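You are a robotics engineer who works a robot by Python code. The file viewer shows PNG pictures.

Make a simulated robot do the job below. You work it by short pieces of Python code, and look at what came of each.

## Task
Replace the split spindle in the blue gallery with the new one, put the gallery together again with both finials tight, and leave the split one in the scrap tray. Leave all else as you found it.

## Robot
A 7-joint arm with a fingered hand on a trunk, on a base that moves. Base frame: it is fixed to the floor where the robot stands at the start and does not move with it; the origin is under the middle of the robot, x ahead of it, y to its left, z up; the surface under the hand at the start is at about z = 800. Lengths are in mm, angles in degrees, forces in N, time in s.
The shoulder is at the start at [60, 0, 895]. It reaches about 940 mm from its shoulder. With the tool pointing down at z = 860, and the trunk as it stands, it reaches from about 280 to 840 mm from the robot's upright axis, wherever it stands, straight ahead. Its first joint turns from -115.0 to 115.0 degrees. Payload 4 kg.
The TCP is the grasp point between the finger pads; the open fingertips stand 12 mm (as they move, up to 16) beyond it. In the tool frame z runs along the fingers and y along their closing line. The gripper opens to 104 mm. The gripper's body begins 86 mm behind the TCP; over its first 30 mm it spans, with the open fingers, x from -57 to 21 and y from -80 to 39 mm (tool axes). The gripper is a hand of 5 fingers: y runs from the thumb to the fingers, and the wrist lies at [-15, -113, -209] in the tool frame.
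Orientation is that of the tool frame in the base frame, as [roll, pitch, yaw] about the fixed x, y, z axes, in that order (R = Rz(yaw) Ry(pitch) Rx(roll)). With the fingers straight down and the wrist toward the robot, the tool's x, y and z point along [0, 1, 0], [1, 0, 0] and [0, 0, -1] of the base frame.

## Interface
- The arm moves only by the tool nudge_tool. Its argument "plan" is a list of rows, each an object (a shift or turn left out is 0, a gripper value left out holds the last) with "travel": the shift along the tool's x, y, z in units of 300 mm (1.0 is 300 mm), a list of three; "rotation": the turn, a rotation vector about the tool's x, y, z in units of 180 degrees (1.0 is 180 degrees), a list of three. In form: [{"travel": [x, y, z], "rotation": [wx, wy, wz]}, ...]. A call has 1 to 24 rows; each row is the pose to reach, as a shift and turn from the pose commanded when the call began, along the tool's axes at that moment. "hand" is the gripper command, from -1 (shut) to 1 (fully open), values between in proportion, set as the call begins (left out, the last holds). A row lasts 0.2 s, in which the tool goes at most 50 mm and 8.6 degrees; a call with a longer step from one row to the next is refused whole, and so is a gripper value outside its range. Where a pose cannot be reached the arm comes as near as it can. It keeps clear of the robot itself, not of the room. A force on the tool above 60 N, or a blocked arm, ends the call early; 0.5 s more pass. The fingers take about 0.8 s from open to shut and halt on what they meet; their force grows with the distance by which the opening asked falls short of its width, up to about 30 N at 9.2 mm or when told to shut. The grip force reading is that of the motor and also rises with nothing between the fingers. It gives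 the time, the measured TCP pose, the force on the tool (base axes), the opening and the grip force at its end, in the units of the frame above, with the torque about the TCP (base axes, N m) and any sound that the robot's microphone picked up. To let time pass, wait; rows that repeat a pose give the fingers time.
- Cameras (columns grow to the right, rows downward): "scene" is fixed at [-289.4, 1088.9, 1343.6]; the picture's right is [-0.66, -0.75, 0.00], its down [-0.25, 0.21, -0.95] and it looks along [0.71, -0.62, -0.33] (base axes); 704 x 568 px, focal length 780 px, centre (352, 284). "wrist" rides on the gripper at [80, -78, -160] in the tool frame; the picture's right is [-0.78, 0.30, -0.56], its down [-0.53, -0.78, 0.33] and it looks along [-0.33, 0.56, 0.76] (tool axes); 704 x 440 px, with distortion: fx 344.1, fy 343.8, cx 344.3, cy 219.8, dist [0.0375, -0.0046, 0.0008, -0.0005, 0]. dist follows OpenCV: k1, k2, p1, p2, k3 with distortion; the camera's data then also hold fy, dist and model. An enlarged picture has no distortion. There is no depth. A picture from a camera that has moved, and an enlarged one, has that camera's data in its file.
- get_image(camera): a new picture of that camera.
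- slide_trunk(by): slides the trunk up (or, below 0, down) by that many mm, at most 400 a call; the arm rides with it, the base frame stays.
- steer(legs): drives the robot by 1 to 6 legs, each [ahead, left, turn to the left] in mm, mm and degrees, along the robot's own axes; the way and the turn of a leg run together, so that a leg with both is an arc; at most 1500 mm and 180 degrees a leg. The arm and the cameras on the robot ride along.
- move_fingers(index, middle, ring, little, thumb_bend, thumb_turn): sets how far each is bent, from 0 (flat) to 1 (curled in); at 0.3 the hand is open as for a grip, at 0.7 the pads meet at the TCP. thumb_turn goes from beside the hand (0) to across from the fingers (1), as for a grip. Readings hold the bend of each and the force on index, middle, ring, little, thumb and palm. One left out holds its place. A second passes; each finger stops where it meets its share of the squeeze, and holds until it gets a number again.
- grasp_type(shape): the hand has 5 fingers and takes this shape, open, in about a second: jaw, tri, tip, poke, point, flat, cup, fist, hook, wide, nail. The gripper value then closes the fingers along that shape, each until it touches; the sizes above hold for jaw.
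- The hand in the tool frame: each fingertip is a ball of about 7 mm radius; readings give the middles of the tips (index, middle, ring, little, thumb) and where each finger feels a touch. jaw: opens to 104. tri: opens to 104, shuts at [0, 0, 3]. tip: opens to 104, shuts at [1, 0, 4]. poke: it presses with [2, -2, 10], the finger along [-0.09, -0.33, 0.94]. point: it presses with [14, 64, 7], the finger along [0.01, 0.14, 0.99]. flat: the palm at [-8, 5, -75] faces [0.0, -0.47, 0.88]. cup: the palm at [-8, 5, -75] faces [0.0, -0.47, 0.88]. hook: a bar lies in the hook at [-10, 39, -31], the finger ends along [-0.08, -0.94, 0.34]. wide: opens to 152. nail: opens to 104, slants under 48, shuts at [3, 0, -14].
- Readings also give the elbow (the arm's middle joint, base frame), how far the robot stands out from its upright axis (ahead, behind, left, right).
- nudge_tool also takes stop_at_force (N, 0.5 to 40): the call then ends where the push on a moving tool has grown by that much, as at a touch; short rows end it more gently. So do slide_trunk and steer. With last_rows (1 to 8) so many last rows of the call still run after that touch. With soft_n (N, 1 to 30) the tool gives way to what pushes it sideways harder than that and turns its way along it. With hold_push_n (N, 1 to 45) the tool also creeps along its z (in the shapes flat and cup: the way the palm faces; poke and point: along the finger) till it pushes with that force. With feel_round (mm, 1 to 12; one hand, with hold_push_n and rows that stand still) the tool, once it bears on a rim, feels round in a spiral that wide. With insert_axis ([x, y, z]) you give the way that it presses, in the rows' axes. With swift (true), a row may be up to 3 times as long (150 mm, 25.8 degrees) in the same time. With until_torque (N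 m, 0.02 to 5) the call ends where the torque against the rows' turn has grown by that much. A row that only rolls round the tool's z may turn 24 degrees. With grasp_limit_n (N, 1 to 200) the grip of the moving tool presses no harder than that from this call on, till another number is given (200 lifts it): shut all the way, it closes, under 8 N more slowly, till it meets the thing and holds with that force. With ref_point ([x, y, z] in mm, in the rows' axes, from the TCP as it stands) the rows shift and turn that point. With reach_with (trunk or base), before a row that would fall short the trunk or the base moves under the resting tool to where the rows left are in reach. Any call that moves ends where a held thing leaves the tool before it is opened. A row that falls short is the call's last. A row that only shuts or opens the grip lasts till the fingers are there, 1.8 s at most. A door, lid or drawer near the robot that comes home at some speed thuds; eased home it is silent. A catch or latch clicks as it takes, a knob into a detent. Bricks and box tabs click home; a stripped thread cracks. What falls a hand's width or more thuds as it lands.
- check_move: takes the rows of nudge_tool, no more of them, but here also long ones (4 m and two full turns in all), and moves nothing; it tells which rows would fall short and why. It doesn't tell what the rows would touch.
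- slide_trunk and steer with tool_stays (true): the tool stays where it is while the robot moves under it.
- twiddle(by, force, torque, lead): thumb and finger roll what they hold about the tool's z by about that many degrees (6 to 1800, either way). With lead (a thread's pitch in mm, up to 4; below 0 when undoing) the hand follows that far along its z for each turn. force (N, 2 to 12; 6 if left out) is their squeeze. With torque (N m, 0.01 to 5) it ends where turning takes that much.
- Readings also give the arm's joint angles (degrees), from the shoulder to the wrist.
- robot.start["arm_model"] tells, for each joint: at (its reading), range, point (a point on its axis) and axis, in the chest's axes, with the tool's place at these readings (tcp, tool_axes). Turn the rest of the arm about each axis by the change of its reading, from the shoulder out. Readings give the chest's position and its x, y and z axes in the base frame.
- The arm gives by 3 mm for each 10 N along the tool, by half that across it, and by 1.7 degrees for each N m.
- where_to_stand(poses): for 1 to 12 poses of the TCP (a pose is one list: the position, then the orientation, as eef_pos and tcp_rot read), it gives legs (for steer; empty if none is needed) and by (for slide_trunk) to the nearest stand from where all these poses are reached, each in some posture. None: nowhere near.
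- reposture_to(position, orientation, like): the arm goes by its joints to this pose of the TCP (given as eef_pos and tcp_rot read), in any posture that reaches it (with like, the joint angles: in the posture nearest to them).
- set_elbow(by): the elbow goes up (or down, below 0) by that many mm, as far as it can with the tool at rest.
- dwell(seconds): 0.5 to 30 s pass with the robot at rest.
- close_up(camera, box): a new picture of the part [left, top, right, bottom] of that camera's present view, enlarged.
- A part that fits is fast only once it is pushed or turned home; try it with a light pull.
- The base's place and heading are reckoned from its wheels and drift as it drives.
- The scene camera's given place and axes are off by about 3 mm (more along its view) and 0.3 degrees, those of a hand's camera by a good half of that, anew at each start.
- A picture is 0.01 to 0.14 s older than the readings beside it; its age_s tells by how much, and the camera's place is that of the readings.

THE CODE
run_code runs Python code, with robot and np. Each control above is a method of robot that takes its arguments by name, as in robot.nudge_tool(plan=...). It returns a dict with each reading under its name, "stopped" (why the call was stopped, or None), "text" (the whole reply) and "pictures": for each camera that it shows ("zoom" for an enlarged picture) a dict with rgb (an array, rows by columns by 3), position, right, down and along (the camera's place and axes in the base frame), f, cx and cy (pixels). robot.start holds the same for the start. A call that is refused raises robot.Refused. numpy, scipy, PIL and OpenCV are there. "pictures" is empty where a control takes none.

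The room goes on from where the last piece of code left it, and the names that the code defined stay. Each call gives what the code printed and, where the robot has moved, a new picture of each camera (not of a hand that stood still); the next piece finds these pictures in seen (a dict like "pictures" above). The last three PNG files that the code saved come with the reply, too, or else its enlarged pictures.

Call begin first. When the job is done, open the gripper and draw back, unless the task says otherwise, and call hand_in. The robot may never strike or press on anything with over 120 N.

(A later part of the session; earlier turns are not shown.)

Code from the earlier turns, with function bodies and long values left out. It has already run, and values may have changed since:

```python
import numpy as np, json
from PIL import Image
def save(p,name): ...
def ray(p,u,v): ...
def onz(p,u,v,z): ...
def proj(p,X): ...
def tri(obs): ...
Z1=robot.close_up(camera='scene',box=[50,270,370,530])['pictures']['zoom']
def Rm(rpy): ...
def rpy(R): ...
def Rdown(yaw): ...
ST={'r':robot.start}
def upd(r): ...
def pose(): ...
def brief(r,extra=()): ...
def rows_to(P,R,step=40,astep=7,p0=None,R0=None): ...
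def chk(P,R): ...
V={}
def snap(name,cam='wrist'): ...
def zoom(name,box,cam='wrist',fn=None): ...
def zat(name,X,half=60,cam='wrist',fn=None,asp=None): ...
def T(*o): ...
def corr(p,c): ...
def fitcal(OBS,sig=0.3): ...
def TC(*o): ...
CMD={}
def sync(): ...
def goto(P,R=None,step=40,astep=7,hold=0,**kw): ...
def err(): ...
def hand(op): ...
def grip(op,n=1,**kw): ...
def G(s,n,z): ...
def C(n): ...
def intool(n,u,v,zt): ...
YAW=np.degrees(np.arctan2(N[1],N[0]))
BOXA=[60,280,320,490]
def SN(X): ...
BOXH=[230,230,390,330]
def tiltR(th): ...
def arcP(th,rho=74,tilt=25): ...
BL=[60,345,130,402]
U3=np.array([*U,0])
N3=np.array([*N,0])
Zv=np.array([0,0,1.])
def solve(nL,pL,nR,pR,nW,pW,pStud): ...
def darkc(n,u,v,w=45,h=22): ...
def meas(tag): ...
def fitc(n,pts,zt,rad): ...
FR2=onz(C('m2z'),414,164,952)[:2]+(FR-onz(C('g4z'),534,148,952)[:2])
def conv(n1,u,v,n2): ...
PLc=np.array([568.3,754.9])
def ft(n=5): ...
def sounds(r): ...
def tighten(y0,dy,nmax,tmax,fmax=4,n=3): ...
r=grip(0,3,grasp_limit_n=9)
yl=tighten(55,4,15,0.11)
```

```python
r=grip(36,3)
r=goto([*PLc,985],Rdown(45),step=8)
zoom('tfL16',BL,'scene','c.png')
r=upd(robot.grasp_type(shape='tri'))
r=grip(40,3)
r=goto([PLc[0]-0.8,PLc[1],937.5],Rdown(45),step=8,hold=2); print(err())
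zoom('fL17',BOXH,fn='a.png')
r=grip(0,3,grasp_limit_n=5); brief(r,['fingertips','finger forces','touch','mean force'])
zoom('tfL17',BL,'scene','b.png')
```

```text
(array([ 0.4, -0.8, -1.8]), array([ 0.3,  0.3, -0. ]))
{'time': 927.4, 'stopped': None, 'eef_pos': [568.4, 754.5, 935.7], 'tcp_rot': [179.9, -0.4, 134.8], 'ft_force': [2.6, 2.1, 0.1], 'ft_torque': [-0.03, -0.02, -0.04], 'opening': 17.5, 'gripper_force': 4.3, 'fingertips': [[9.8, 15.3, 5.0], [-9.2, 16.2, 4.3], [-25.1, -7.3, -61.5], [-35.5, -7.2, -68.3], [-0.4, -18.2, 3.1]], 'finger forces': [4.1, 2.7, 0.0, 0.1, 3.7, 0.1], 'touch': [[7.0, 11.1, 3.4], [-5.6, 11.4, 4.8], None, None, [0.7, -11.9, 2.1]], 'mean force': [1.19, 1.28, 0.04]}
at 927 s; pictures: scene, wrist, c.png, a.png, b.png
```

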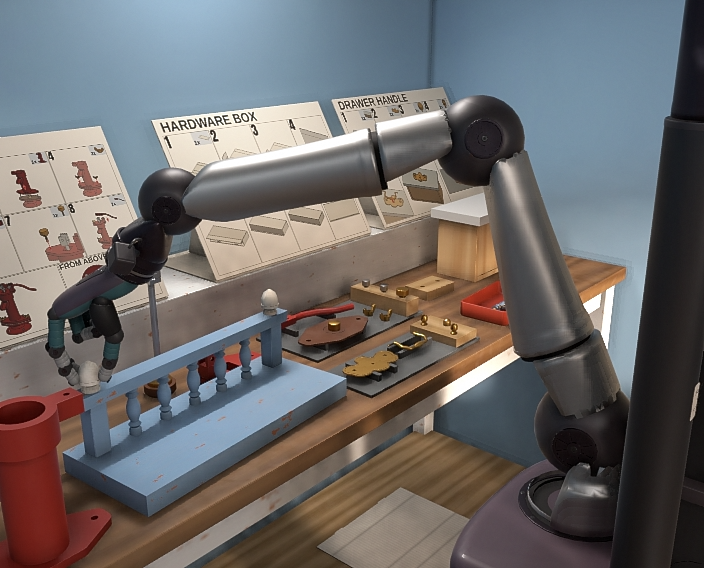

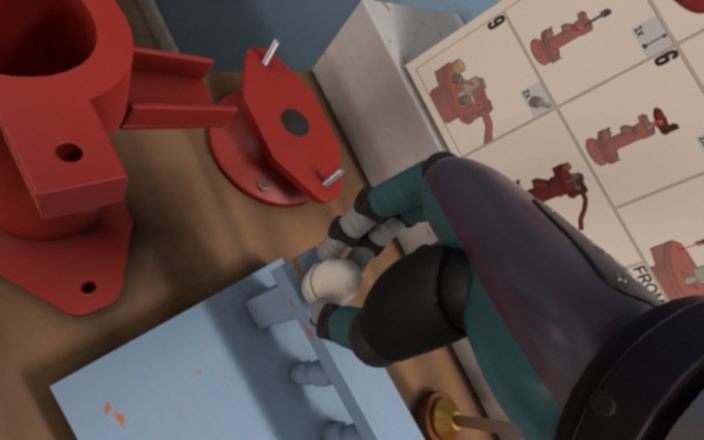

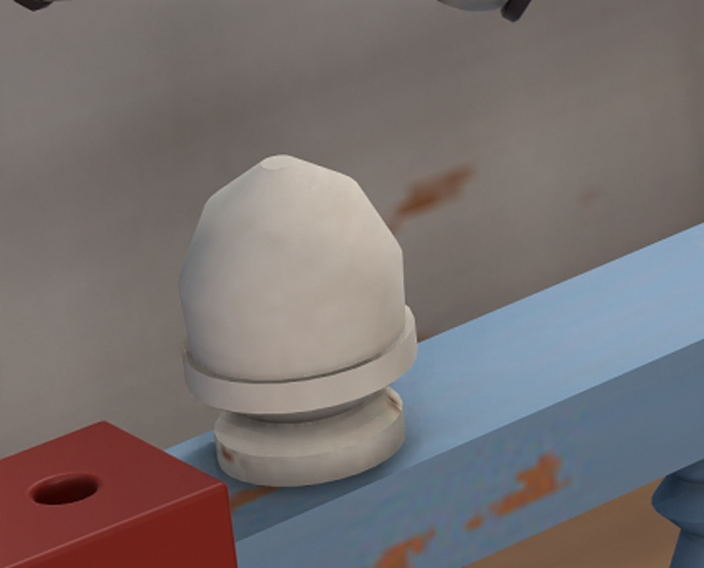

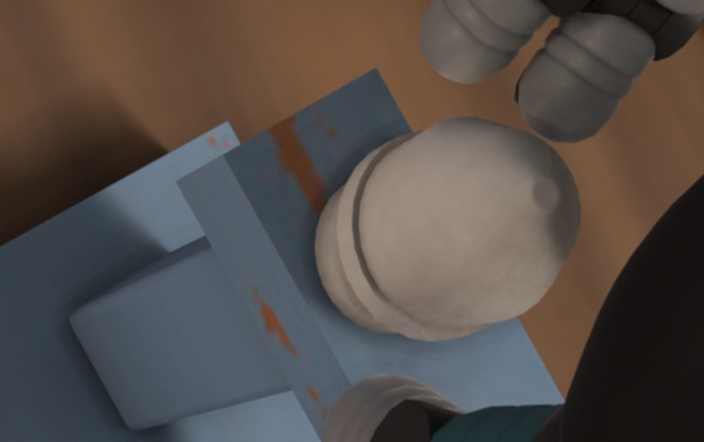

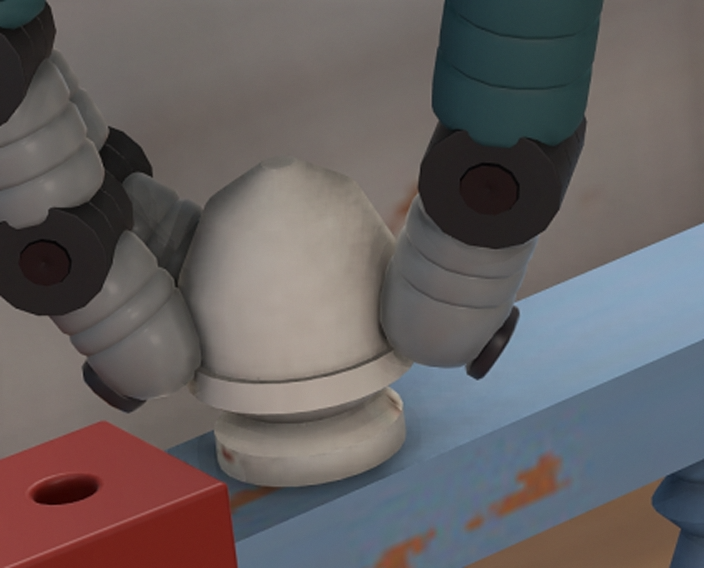

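```python
def relax(n=3):
    for i in range(n):
        F,Tq=ft(1)
        if np.hypot(F[0],F[1])<0.9: break
        goto(CMD['P']+np.clip(0.3*np.array([F[0],F[1],0]),-1,1),hold=1)
    return F
print(relax())
r=grip(0,3,grasp_limit_n=12); brief(r,['finger forces','mean force'])
print(relax())
yl=tighten(45,2,12,0.15)
zoom('fL18',BOXH,fn='a.png'); zoom('tfL18',BL,'scene','b.png')
```

```text
[-0.9  1.3  1. ]
{'time': 932.1, 'stopped': None, 'eef_pos': [568.8, 754.6, 935.7], 'tcp_rot': [180.0, -0.4, 134.8], 'ft_force': [-1.3, -0.5, 0.6], 'ft_torque': [-0.02, 0.02, -0.03], 'opening': 17.2, 'gripper_force': 8.7, 'finger forces': [4.5, 3.6, 0.0, 0.1, 8.5, 0.0], 'mean force': [-0.74, 0.18, 1.37]}
[0.5 0.1 0.2]
43 Tz -0.007 F [-0.3 -0.5  0.2] [4.3, 3.9] 8.3 [5.7, -6.2] -0.7 []
41 Tz 0.043 F [-1.3  0.6 -0. ] [6.8, 4.0] 11.3 [6.0, -6.8] -0.9 []
39 Tz 0.087 F [-2.1 -0.3  0. ] [7.1, 4.2] 11.8 [5.7, -7.5] -0.5 []
37 Tz 0.073 F [0.9 0.5 0.5] [7.6, 5.3] 10.8 [6.5, -7.1] -1.4 []
35 Tz 0.097 F [ 0.4 -1.3  0.2] [7.4, 4.6] 11.3 [5.9, -6.9] 0.0 []
33 Tz 0.107 F [-0.1  2.1  0. ] [9.7, 5.2] 10.7 [5.6, -7.0] 0.0 []
31 Tz 0.103 F [-0.6  0.9  0. ] [8.7, 5.7] 11.1 [6.6, -7.1] 0.2 []
29 Tz 0.1 F [-0.5  0.  -0.4] [8.3, 5.1] 11.3 [5.9, -7.0] -1.0 []
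27 Tz 0.1 F [ 0.8  0.6 -2.5] [8.8, 5.7] 10.4 [6.2, -7.2] -0.3 []
25 Tz 0.127 F [ 0.1 -1.3 -1.3] [8.3, 5.8] 11.2 [6.1, -6.0] 0.3 []
23 Tz 0.123 F [-0.1  1.5 -0.9] [9.7, 5.2] 11.1 [7.1, -5.1] 0.0 []
21 Tz 0.123 F [-1.1 -0.8  0. ] [8.3, 5.3] 11.8 [5.8, -6.2] 0.3 []
at 962 s; pictures: scene, wrist, a.png, b.png
```

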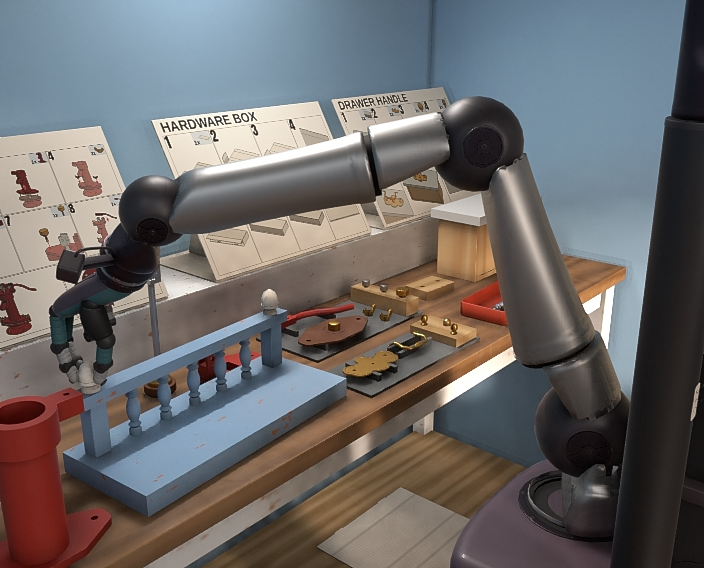

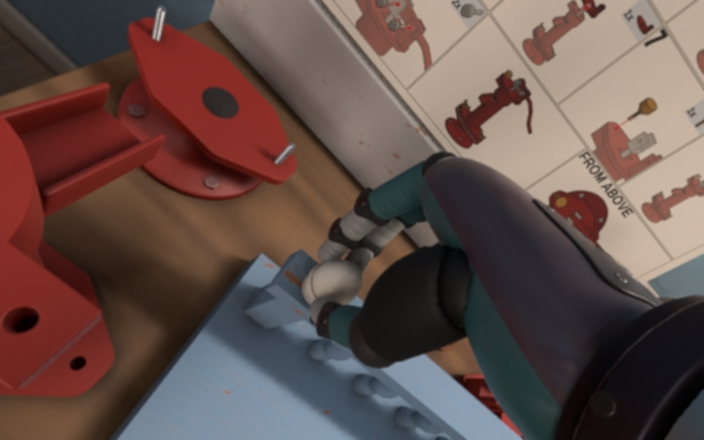

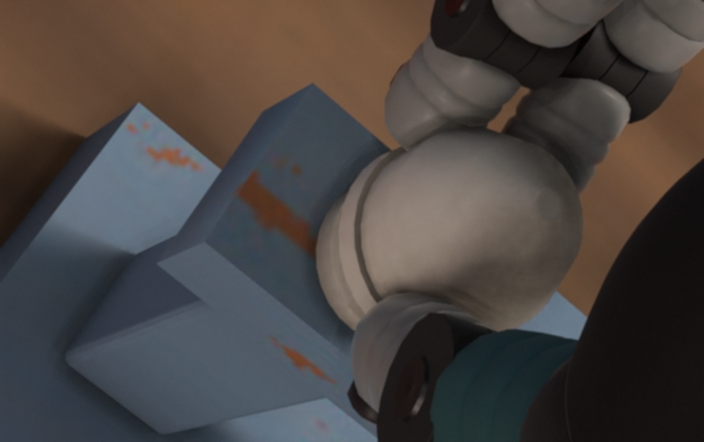

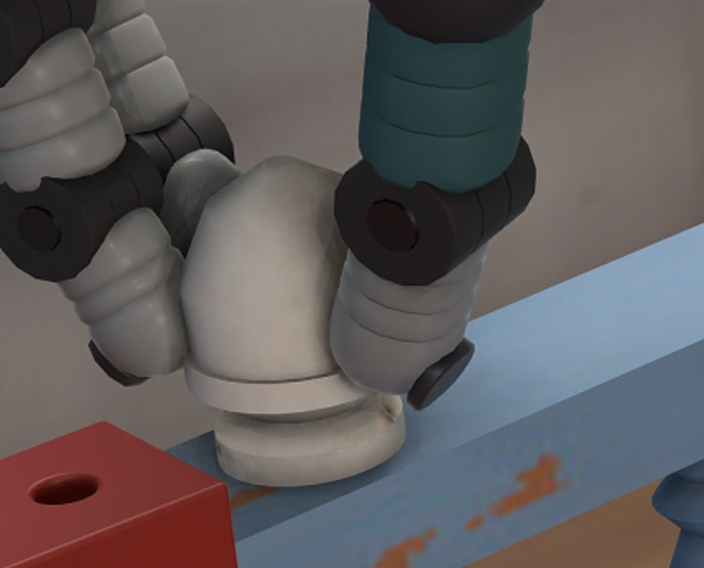

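```python
r=goto(CMD['P'],Rdown(yl+3),astep=2,hold=1)
r=grip(0,2,grasp_limit_n=4)
r=grip(42,3)
r=goto(CMD['P']+55*Zv,step=8)
zoom('tfL19',BL,'scene','c.png')
r=goto([FR2[0],FR2[1],995],Rdown(30),step=25)
r=goto([FR2[0],FR2[1],968],Rdown(30),step=8,hold=2); print(err())
zoom('fR20',BOXH,fn='a.png')
BR2=[235,277,305,334]; zoom('tfR20',BR2,'scene','b.png')
```

```text
(array([ 1. , -1.7, -2.1]), array([0.1, 0.1, 0. ]))
at 973 s; pictures: scene, wrist, c.png, a.png, b.png
```

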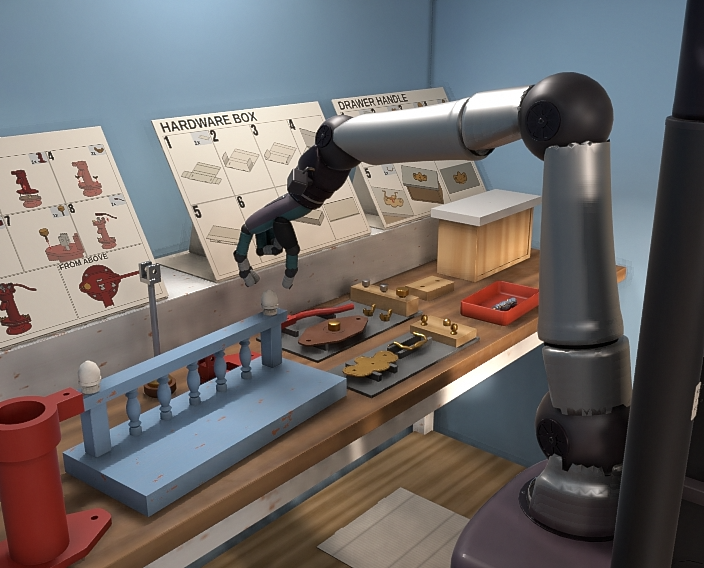

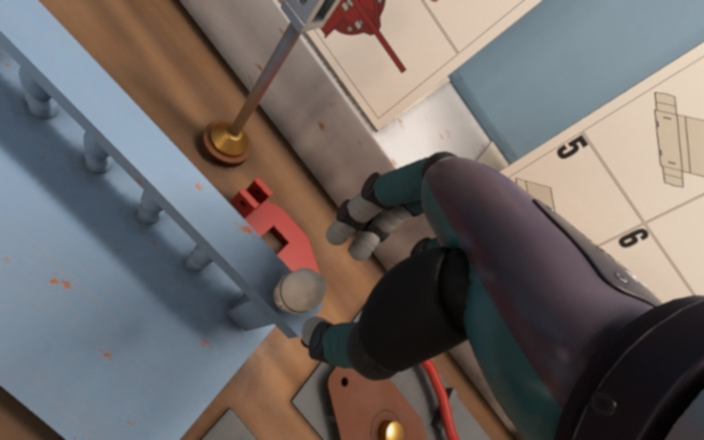

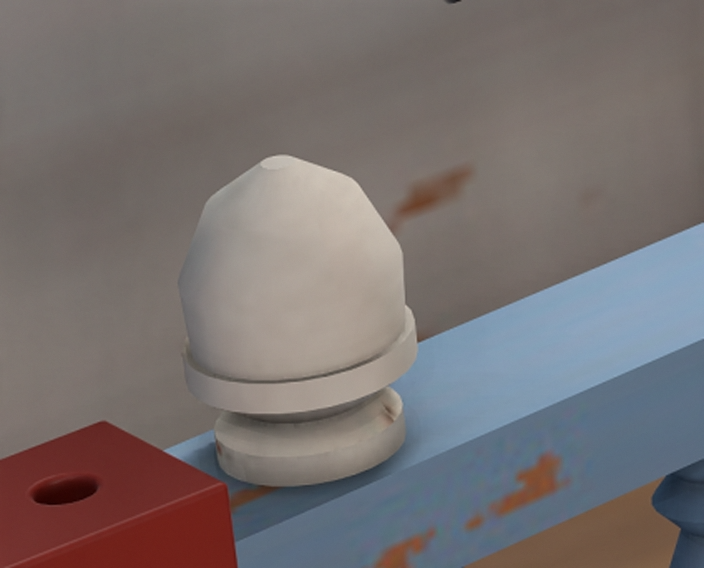

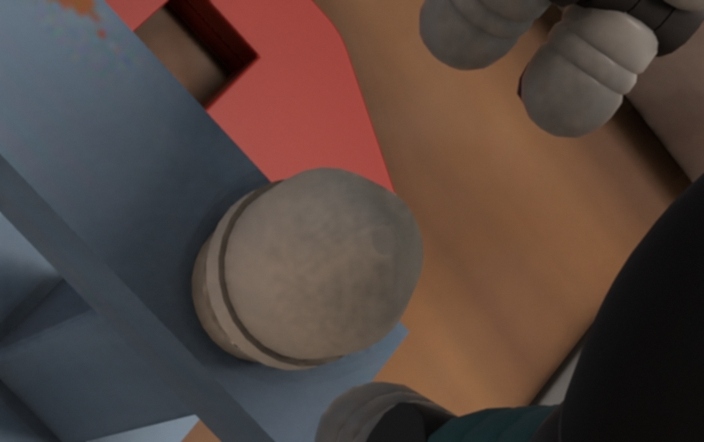

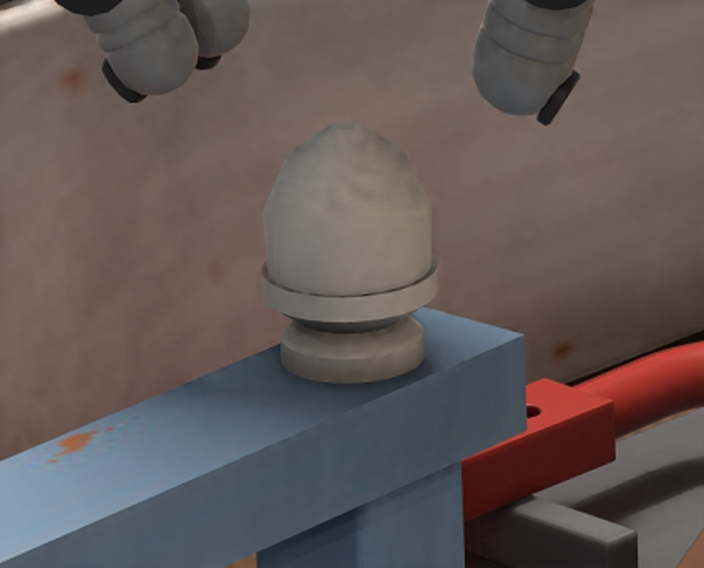

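```python
d=intool('fR20',385,240,14.5)-intool('h1',385,200,17); d[2]=0; print(d)
P=CMD['P']+CMD['R']@d*0.8; P[2]=938.0
r=goto([P[0],P[1],960],step=4)
r=goto(P,step=6,hold=2); print(err())
zoom('fR21',BOXH,fn='a.png')
r=grip(0,3,grasp_limit_n=4); brief(r,['fingertips','finger forces','touch','mean force'])
print(relax())
zoom('fR22',BOXH,fn='c.png'); zoom('tfR22',BR2,'scene','b.png')
```

```text
[2.  1.3 0. ]
(array([ 1.7,  0.7, -1.7]), array([0.1, 0.1, 0. ]))
{'time': 976.9, 'stopped': None, 'eef_pos': [639.2, 439.4, 936.2], 'tcp_rot': [-180.0, -0.1, 120.0], 'ft_force': [1.8, 1.4, 0.7], 'ft_torque': [-0.02, -0.02, -0.04], 'opening': 15.6, 'gripper_force': 3.2, 'fingertips': [[8.5, 13.3, 5.3], [-8.8, 11.8, 4.0], [-24.7, -6.6, -61.2], [-36.5, -7.7, -66.1], [-0.1, -21.6, 3.3]], 'finger forces': [3.6, 2.1, 0.0, 0.0, 3.4, 0.1], 'touch': [[7.5, 9.0, 4.8], [-6.5, 6.4, 3.7], None, None, [-0.5, -14.8, 2.8]], 'mean force': [0.64, 0.7, -0.06]}
[0.5 0.9 0.1]
at 980 s; pictures: scene, wrist, a.png, c.png, b.png
```

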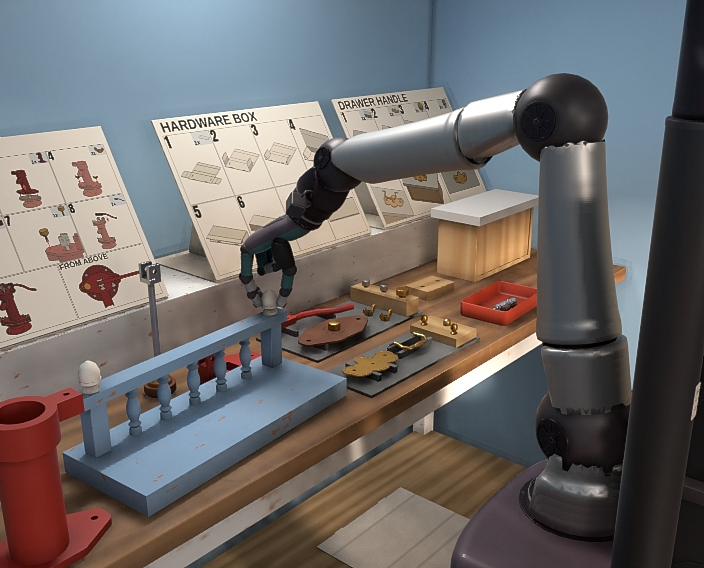

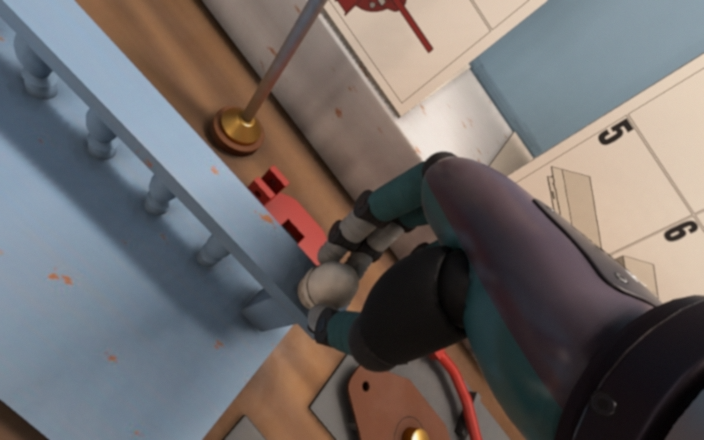

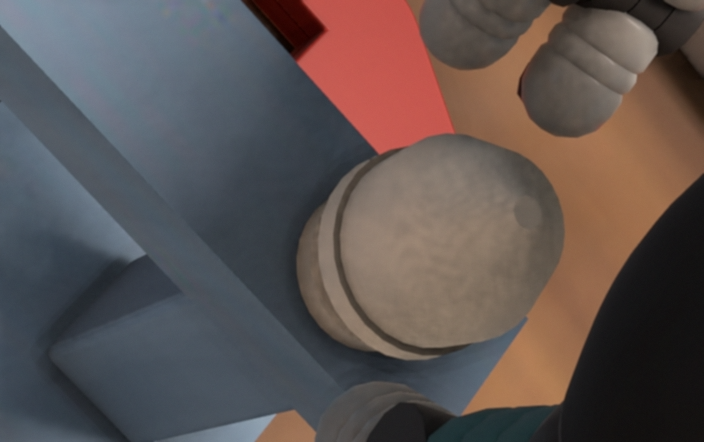

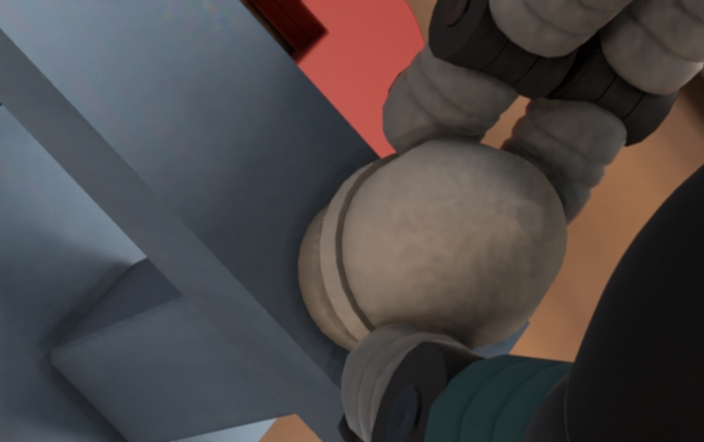

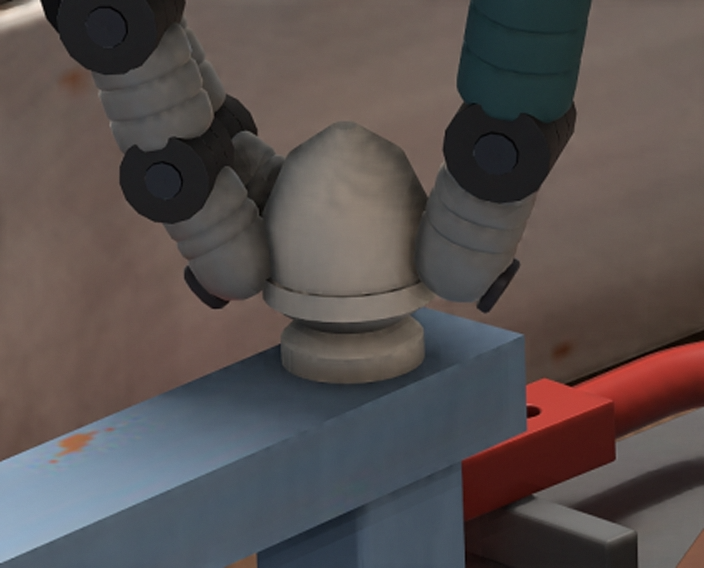

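```python
r=grip(38,3)
r=goto(CMD['P']+CMD['R']@np.array([0.3,-3.3,0]),hold=2)
r=grip(0,3,grasp_limit_n=4); brief(r,['fingertips','finger forces','touch','mean force'])
print(relax())
r=grip(0,3,grasp_limit_n=12); print(relax())
zoom('tfR23',BR2,'scene','c.png')
yr=tighten(30,2,12,0.12)
zoom('fR24',BOXH,fn='a.png'); zoom('tfR24',BR2,'scene','b.png')
```

```text
{'time': 983.7, 'stopped': None, 'eef_pos': [635.9, 437.7, 936.8], 'tcp_rot': [-180.0, -0.1, 120.0], 'ft_force': [1.1, 1.6, -1.0], 'ft_torque': [0.01, -0.02, -0.06], 'opening': 16.5, 'gripper_force': 3.0, 'fingertips': [[9.4, 15.2, 5.3], [-9.1, 14.6, 4.4], [-24.5, -7.2, -59.3], [-35.7, -8.5, -65.4], [-0.1, -20.0, 2.9]], 'finger forces': [3.1, 1.9, 0.0, 0.1, 3.2, 0.0], 'touch': [[6.8, 10.6, 5.3], [-5.4, 8.7, 4.4], None, None, [0.0, -14.2, 3.2]], 'mean force': [0.6, 0.27, 0.08]}
[ 0.6  0.5 -0.3]
[-0.6  0.6  0.1]
28 Tz 0.0 F [-1.1  0.4  0.2] [7.1, 3.7] 11.4 [8.1, -6.6] -0.2 []
26 Tz -0.01 F [-0.7  0.6  0.1] [6.8, 2.8] 9.2 [7.1, -5.9] -0.2 []
24 Tz 0.047 F [-0.9 -0.2  0. ] [8.0, 3.9] 11.3 [7.1, -6.1] -0.9 []
22 Tz 0.09 F [-0.9 -0.7 -0. ] [8.8, 4.2] 11.9 [7.0, -6.2] -0.7 []
20 Tz 0.137 F [-1.  -1.5 -0.1] [9.3, 3.4] 12.4 [7.1, -5.3] 0.0 []
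at 999 s; pictures: scene, wrist, c.png, a.png, b.png
```

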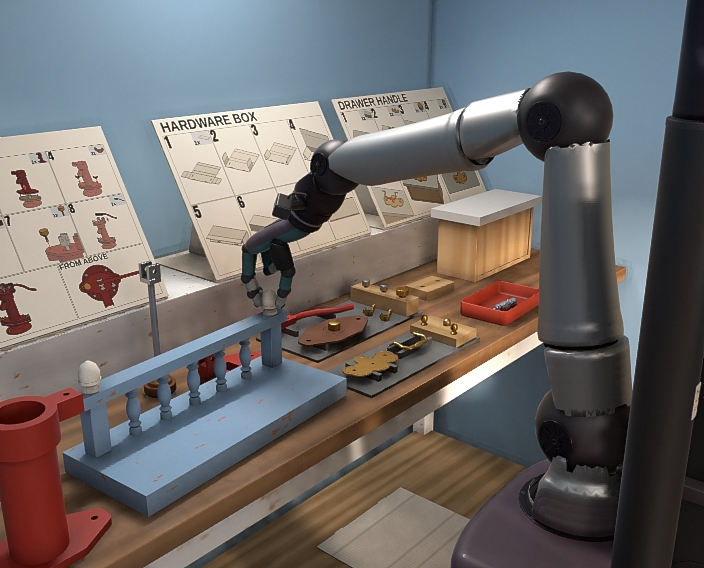

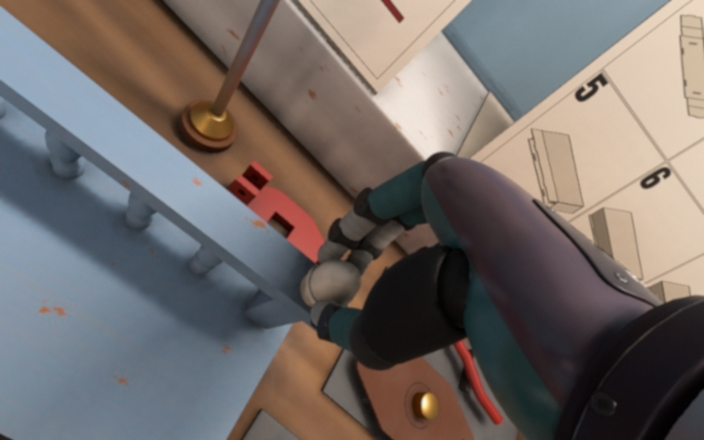

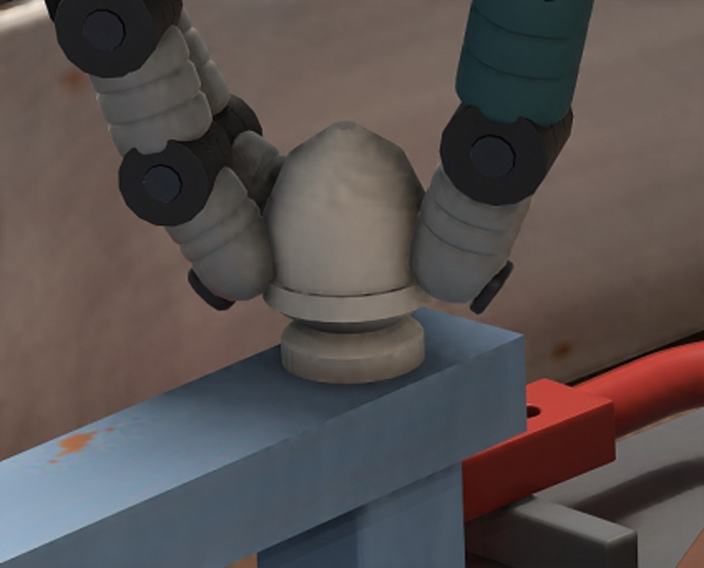

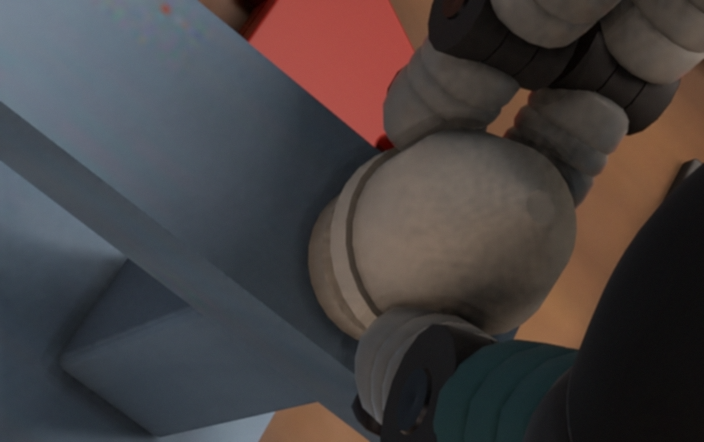

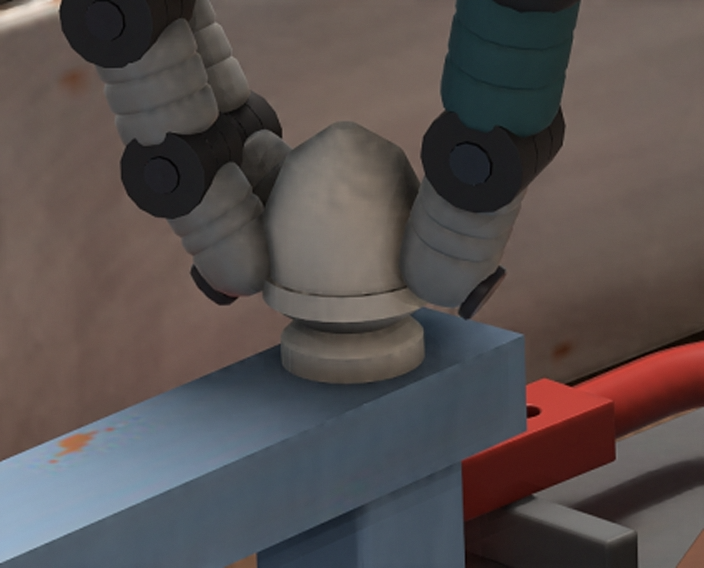

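```python
r=goto(CMD['P'],Rdown(yr+5),astep=2,hold=1)
r=grip(0,2,grasp_limit_n=4)
r=grip(46,3)
r=goto(CMD['P']+50*Zv,step=8)
YG=YAW+4.4
r=goto(G(78,20.3,985),Rdown(YG),step=20)
r=goto(G(78,20.3,935),Rdown(YG),step=10)
r=goto(G(78,20.3,912),Rdown(YG),step=4,stop_at_force=3); print(err())
r=grip(0,3,grasp_limit_n=5); brief(r,['fingertips','finger forces','touch','mean force'])
zoom('b1',BOXA,'scene','a.png')
```

```text
(array([ 2.1, -0.3, -1.4]), array([ 0.1,  0.2, -0. ]))
{'time': 1011.0, 'stopped': None, 'eef_pos': [622.0, 513.1, 910.4], 'tcp_rot': [-179.8, -0.1, 102.2], 'ft_force': [1.7, 0.3, -0.2], 'ft_torque': [-0.01, 0.0, 0.03], 'opening': 22.8, 'gripper_force': 5.2, 'fingertips': [[7.9, 17.9, 3.3], [-9.0, 17.3, 3.9], [-25.3, -7.1, -61.7], [-36.2, -7.0, -67.3], [0.6, -21.2, 3.1]], 'finger forces': [2.2, 3.8, 0.0, 0.0, 4.3, 0.0], 'touch': [[8.0, 12.6, 4.2], [-9.3, 12.0, 4.3], None, None, [-0.5, -15.6, 3.0]], 'mean force': [0.58, 0.18, 0.14]}
at 1011 s; pictures: scene, wrist, a.png
```

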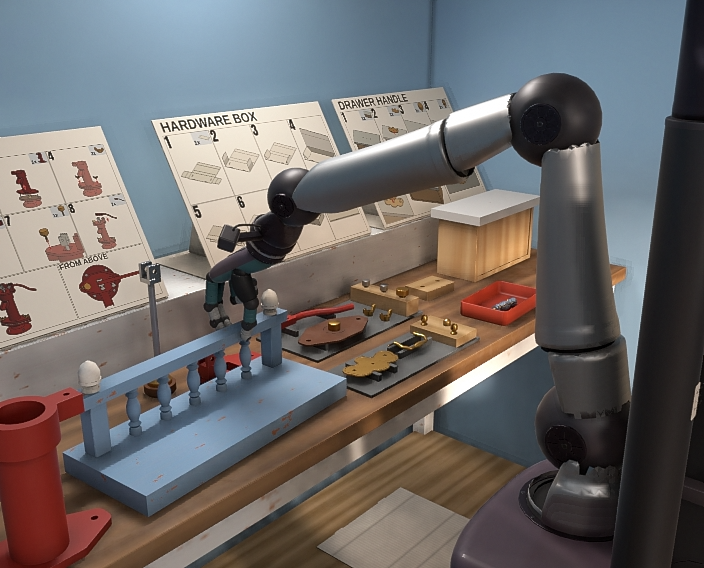

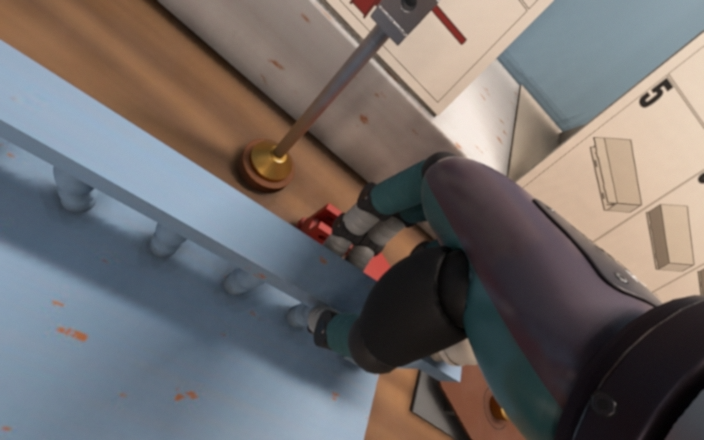

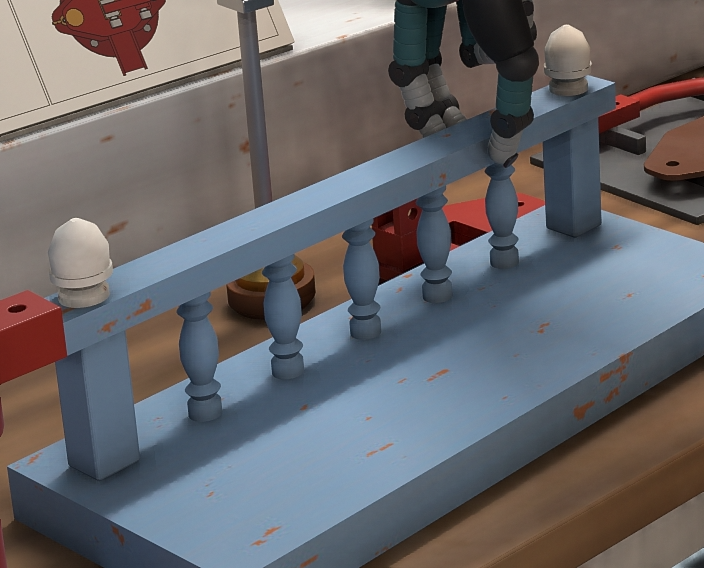

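```python
r=grip(0,3,grasp_limit_n=16)
P0=CMD['P'].copy()
r=goto(P0-11*N3,Rdown(YG-2.2),step=1,astep=0.3,stop_at_force=12); brief(r,['finger forces'])
print(ft(1))
Z3=zoom('b2',[50,270,370,530],'scene','a.png')
a=np.asarray(Z1['rgb']).astype(float); b=np.asarray(Z3['rgb']).astype(float)
Image.fromarray(((a+b)/2).astype(np.uint8)).save('b.png')
```

```text
{'time': 1014.4, 'stopped': None, 'eef_pos': [612.0, 511.1, 910.0], 'tcp_rot': [179.9, 0.0, 100.1], 'ft_force': [4.9, -0.8, -0.3], 'ft_torque': [0.03, -0.06, 0.04], 'opening': 20.2, 'gripper_force': 16.3, 'finger forces': [7.6, 10.6, 0.0, 0.0, 14.0, 0.1]}
(array([ 4.7, -0.1, -0. ]), array([ 0., -0.,  0.]))
at 1015 s; pictures: scene, wrist, a.png, b.png
```

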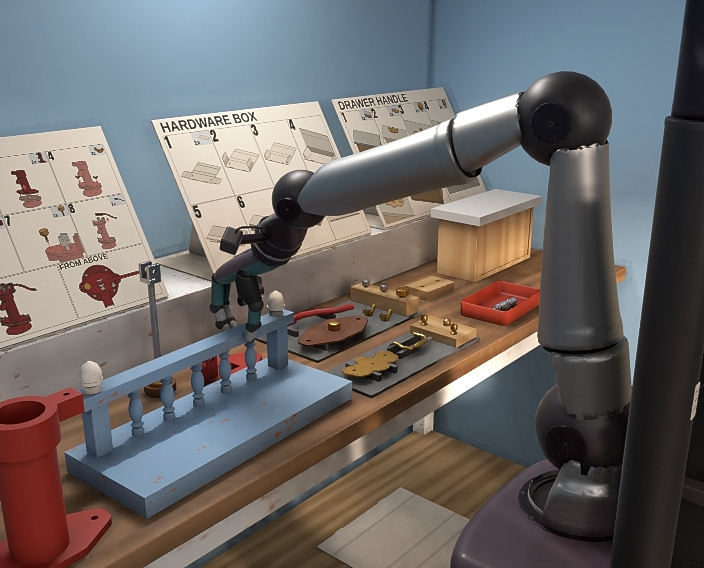

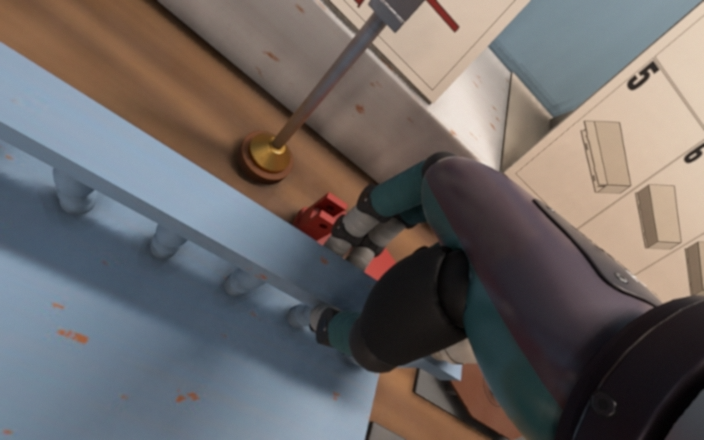

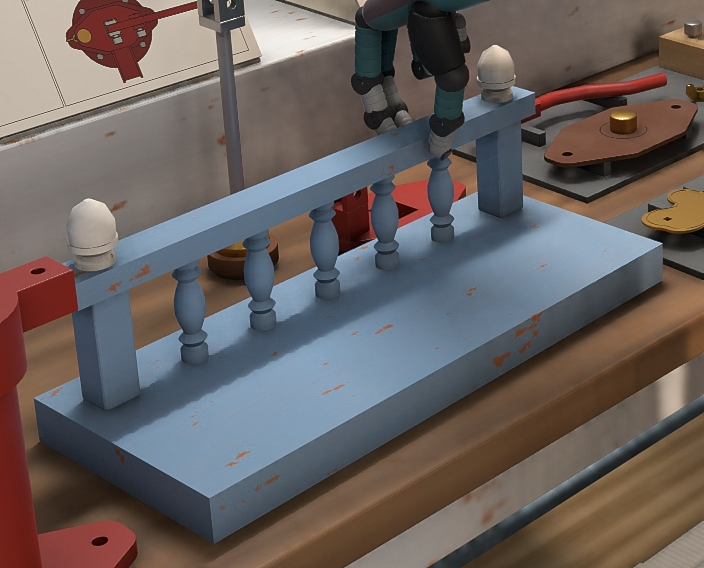

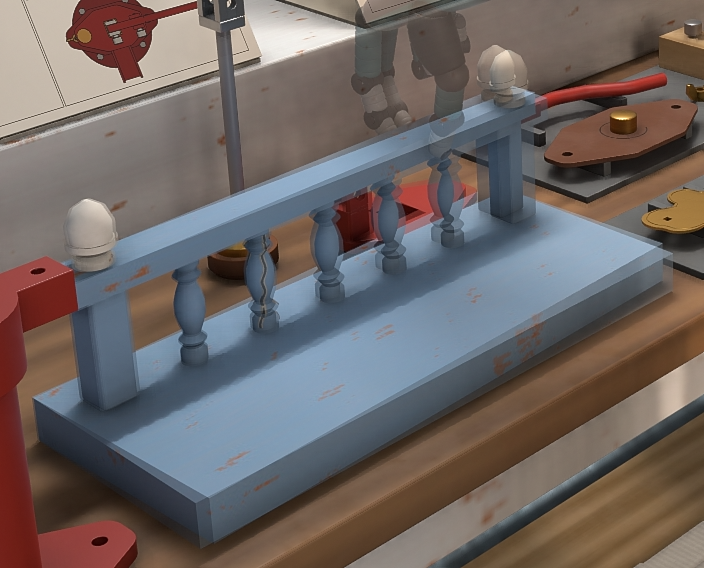

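```python
r=goto(P0-22*N3+2.5*U3,Rdown(YG-4.5),step=1,astep=0.3,stop_at_force=12); brief(r,['finger forces'])
print(relax(4))
r=grip(0,2,grasp_limit_n=4)
r=grip(46,3)
r=goto(CMD['P']+40*Zv,step=6)
r=goto(CMD['P']+55*Zv,step=15)
Z3=zoom('b3',[50,270,370,530],'scene','a.png')
a=np.asarray(Z1['rgb']).astype(float); b=np.asarray(Z3['rgb']).astype(float)
Image.fromarray(((a+b)/2).astype(np.uint8)).save('b.png')
r=grip(104,3)
r=goto([600.6,409.3,1003],Rdown(-30),step=20,hold=2)
snap('m3')
Image.fromarray(np.vstack([V['g4']['rgb'],V['m3']['rgb']]).astype(np.uint8)).save('c.png')
```

```text
{'time': 1017.6, 'stopped': None, 'eef_pos': [600.7, 511.5, 910.3], 'tcp_rot': [179.9, -0.1, 97.8], 'ft_force': [4.9, -0.8, 1.1], 'ft_torque': [-0.02, -0.07, -0.02], 'opening': 20.1, 'gripper_force': 16.4, 'finger forces': [7.6, 10.7, 0.0, 0.0, 14.0, 0.0]}
[ 1.3 -0.1  0.1]
at 1035 s; pictures: scene, wrist, a.png, b.png, c.png
```

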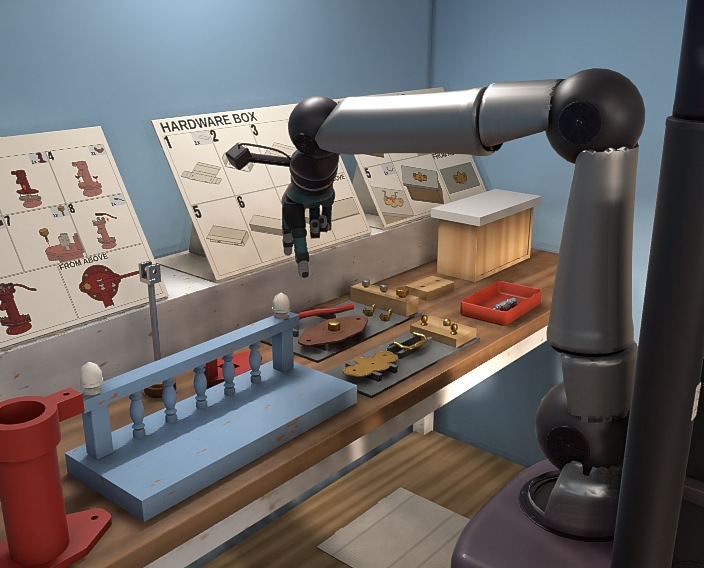

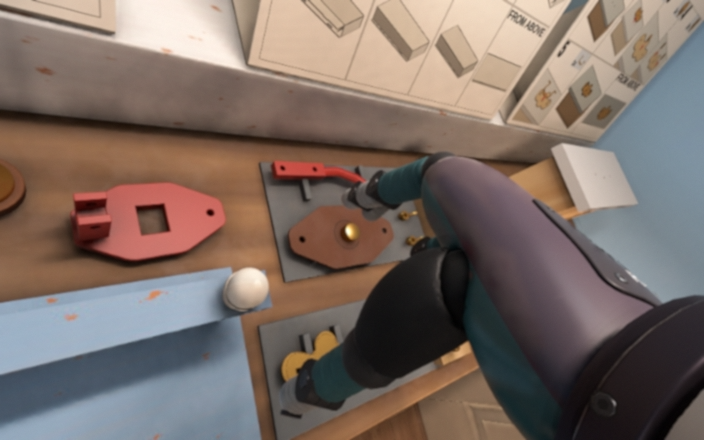

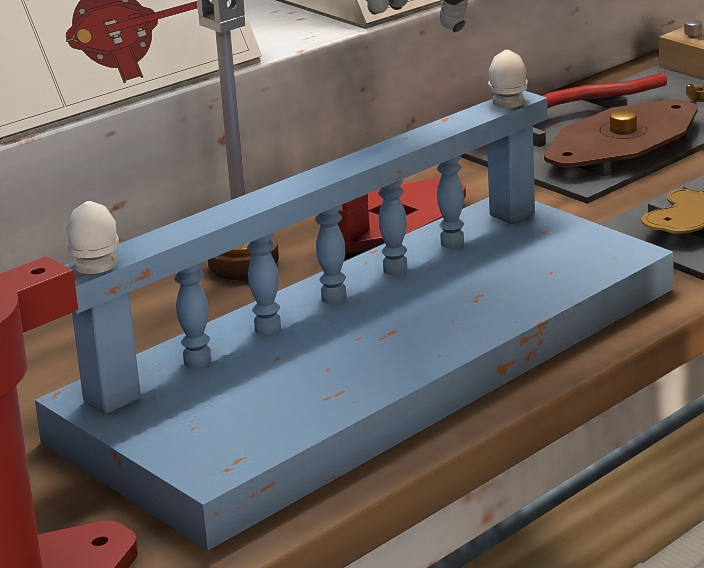

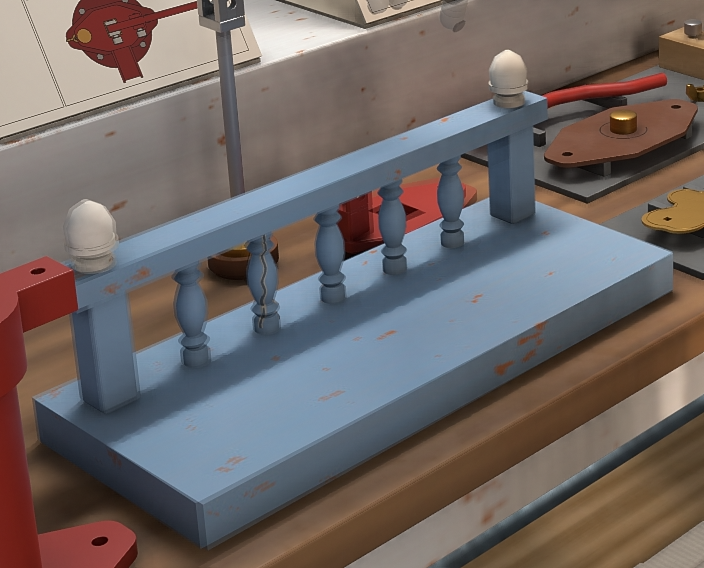

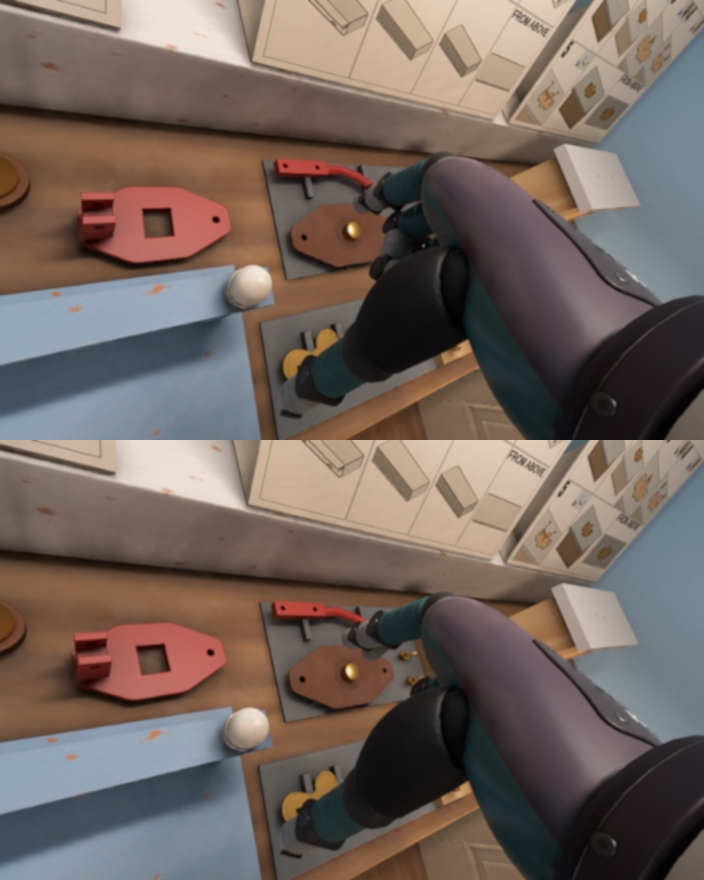

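```python
r=goto([540,440,1080],Rdown(8),step=25)
r=upd(robot.grasp_type(shape='jaw'))
r=goto([470,480,1090],Rdown(8),step=25,hand=1,hold=2)
r=upd(robot.dwell(seconds=3)); brief(r)
zoom('e1',[65,335,225,465],'scene','a.png')
zoom('e2',[185,280,325,393],'scene','b.png')
zoom('e3',[395,235,555,345],'scene','c.png')
```

```text
{'time': 1046.0, 'stopped': None, 'eef_pos': [486.9, 469.6, 1086.8], 'tcp_rot': [180.0, 0.0, 98.1], 'ft_force': [-0.2, -0.1, 0.1], 'ft_torque': [0.0, 0.01, 0.01], 'opening': 98.3, 'gripper_force': 0.1}
at 1046 s; pictures: scene, wrist, a.png, b.png, c.png
```

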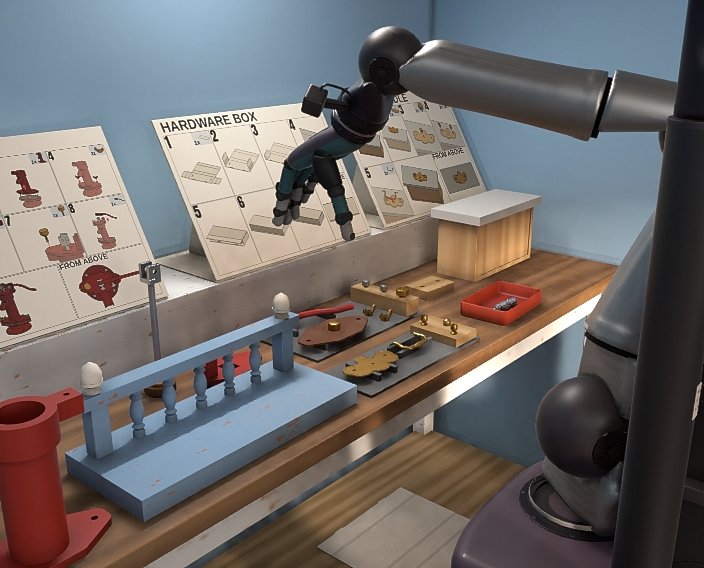

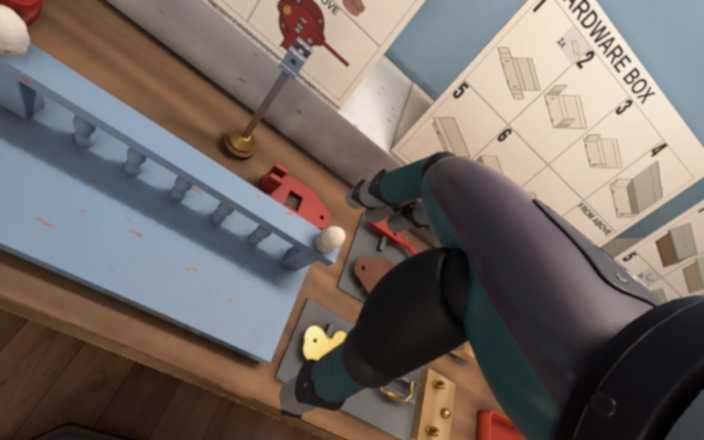

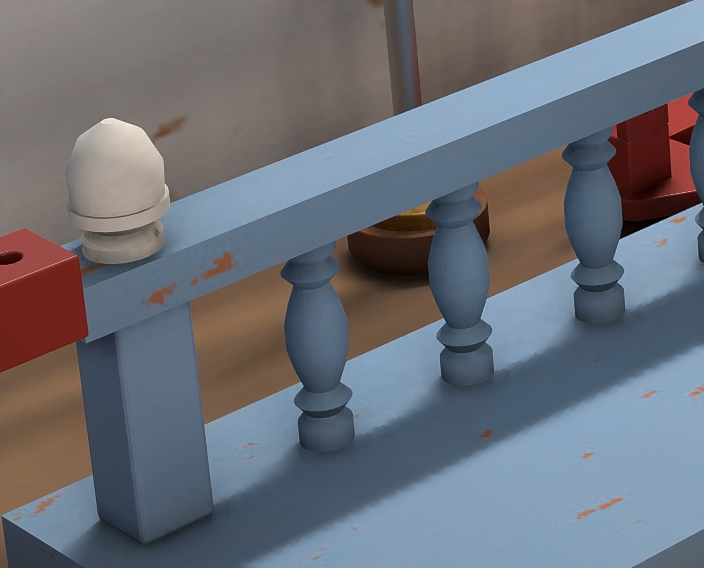

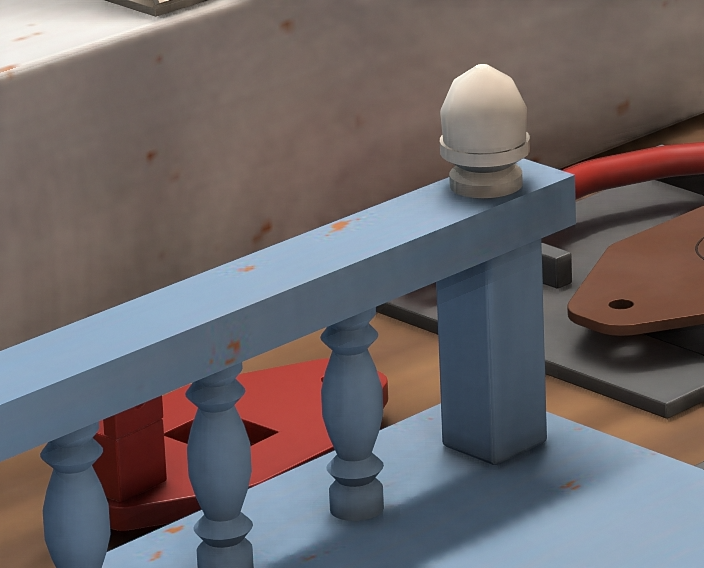

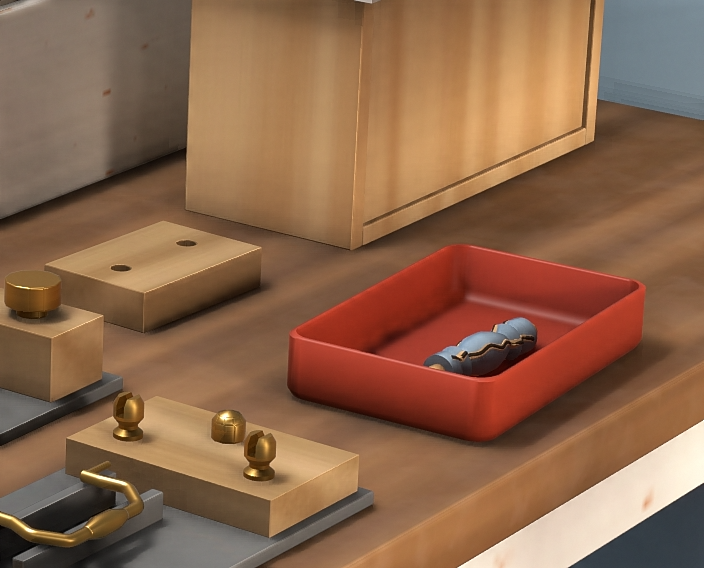

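Request:
hand_in()

```text
Handed in.
```

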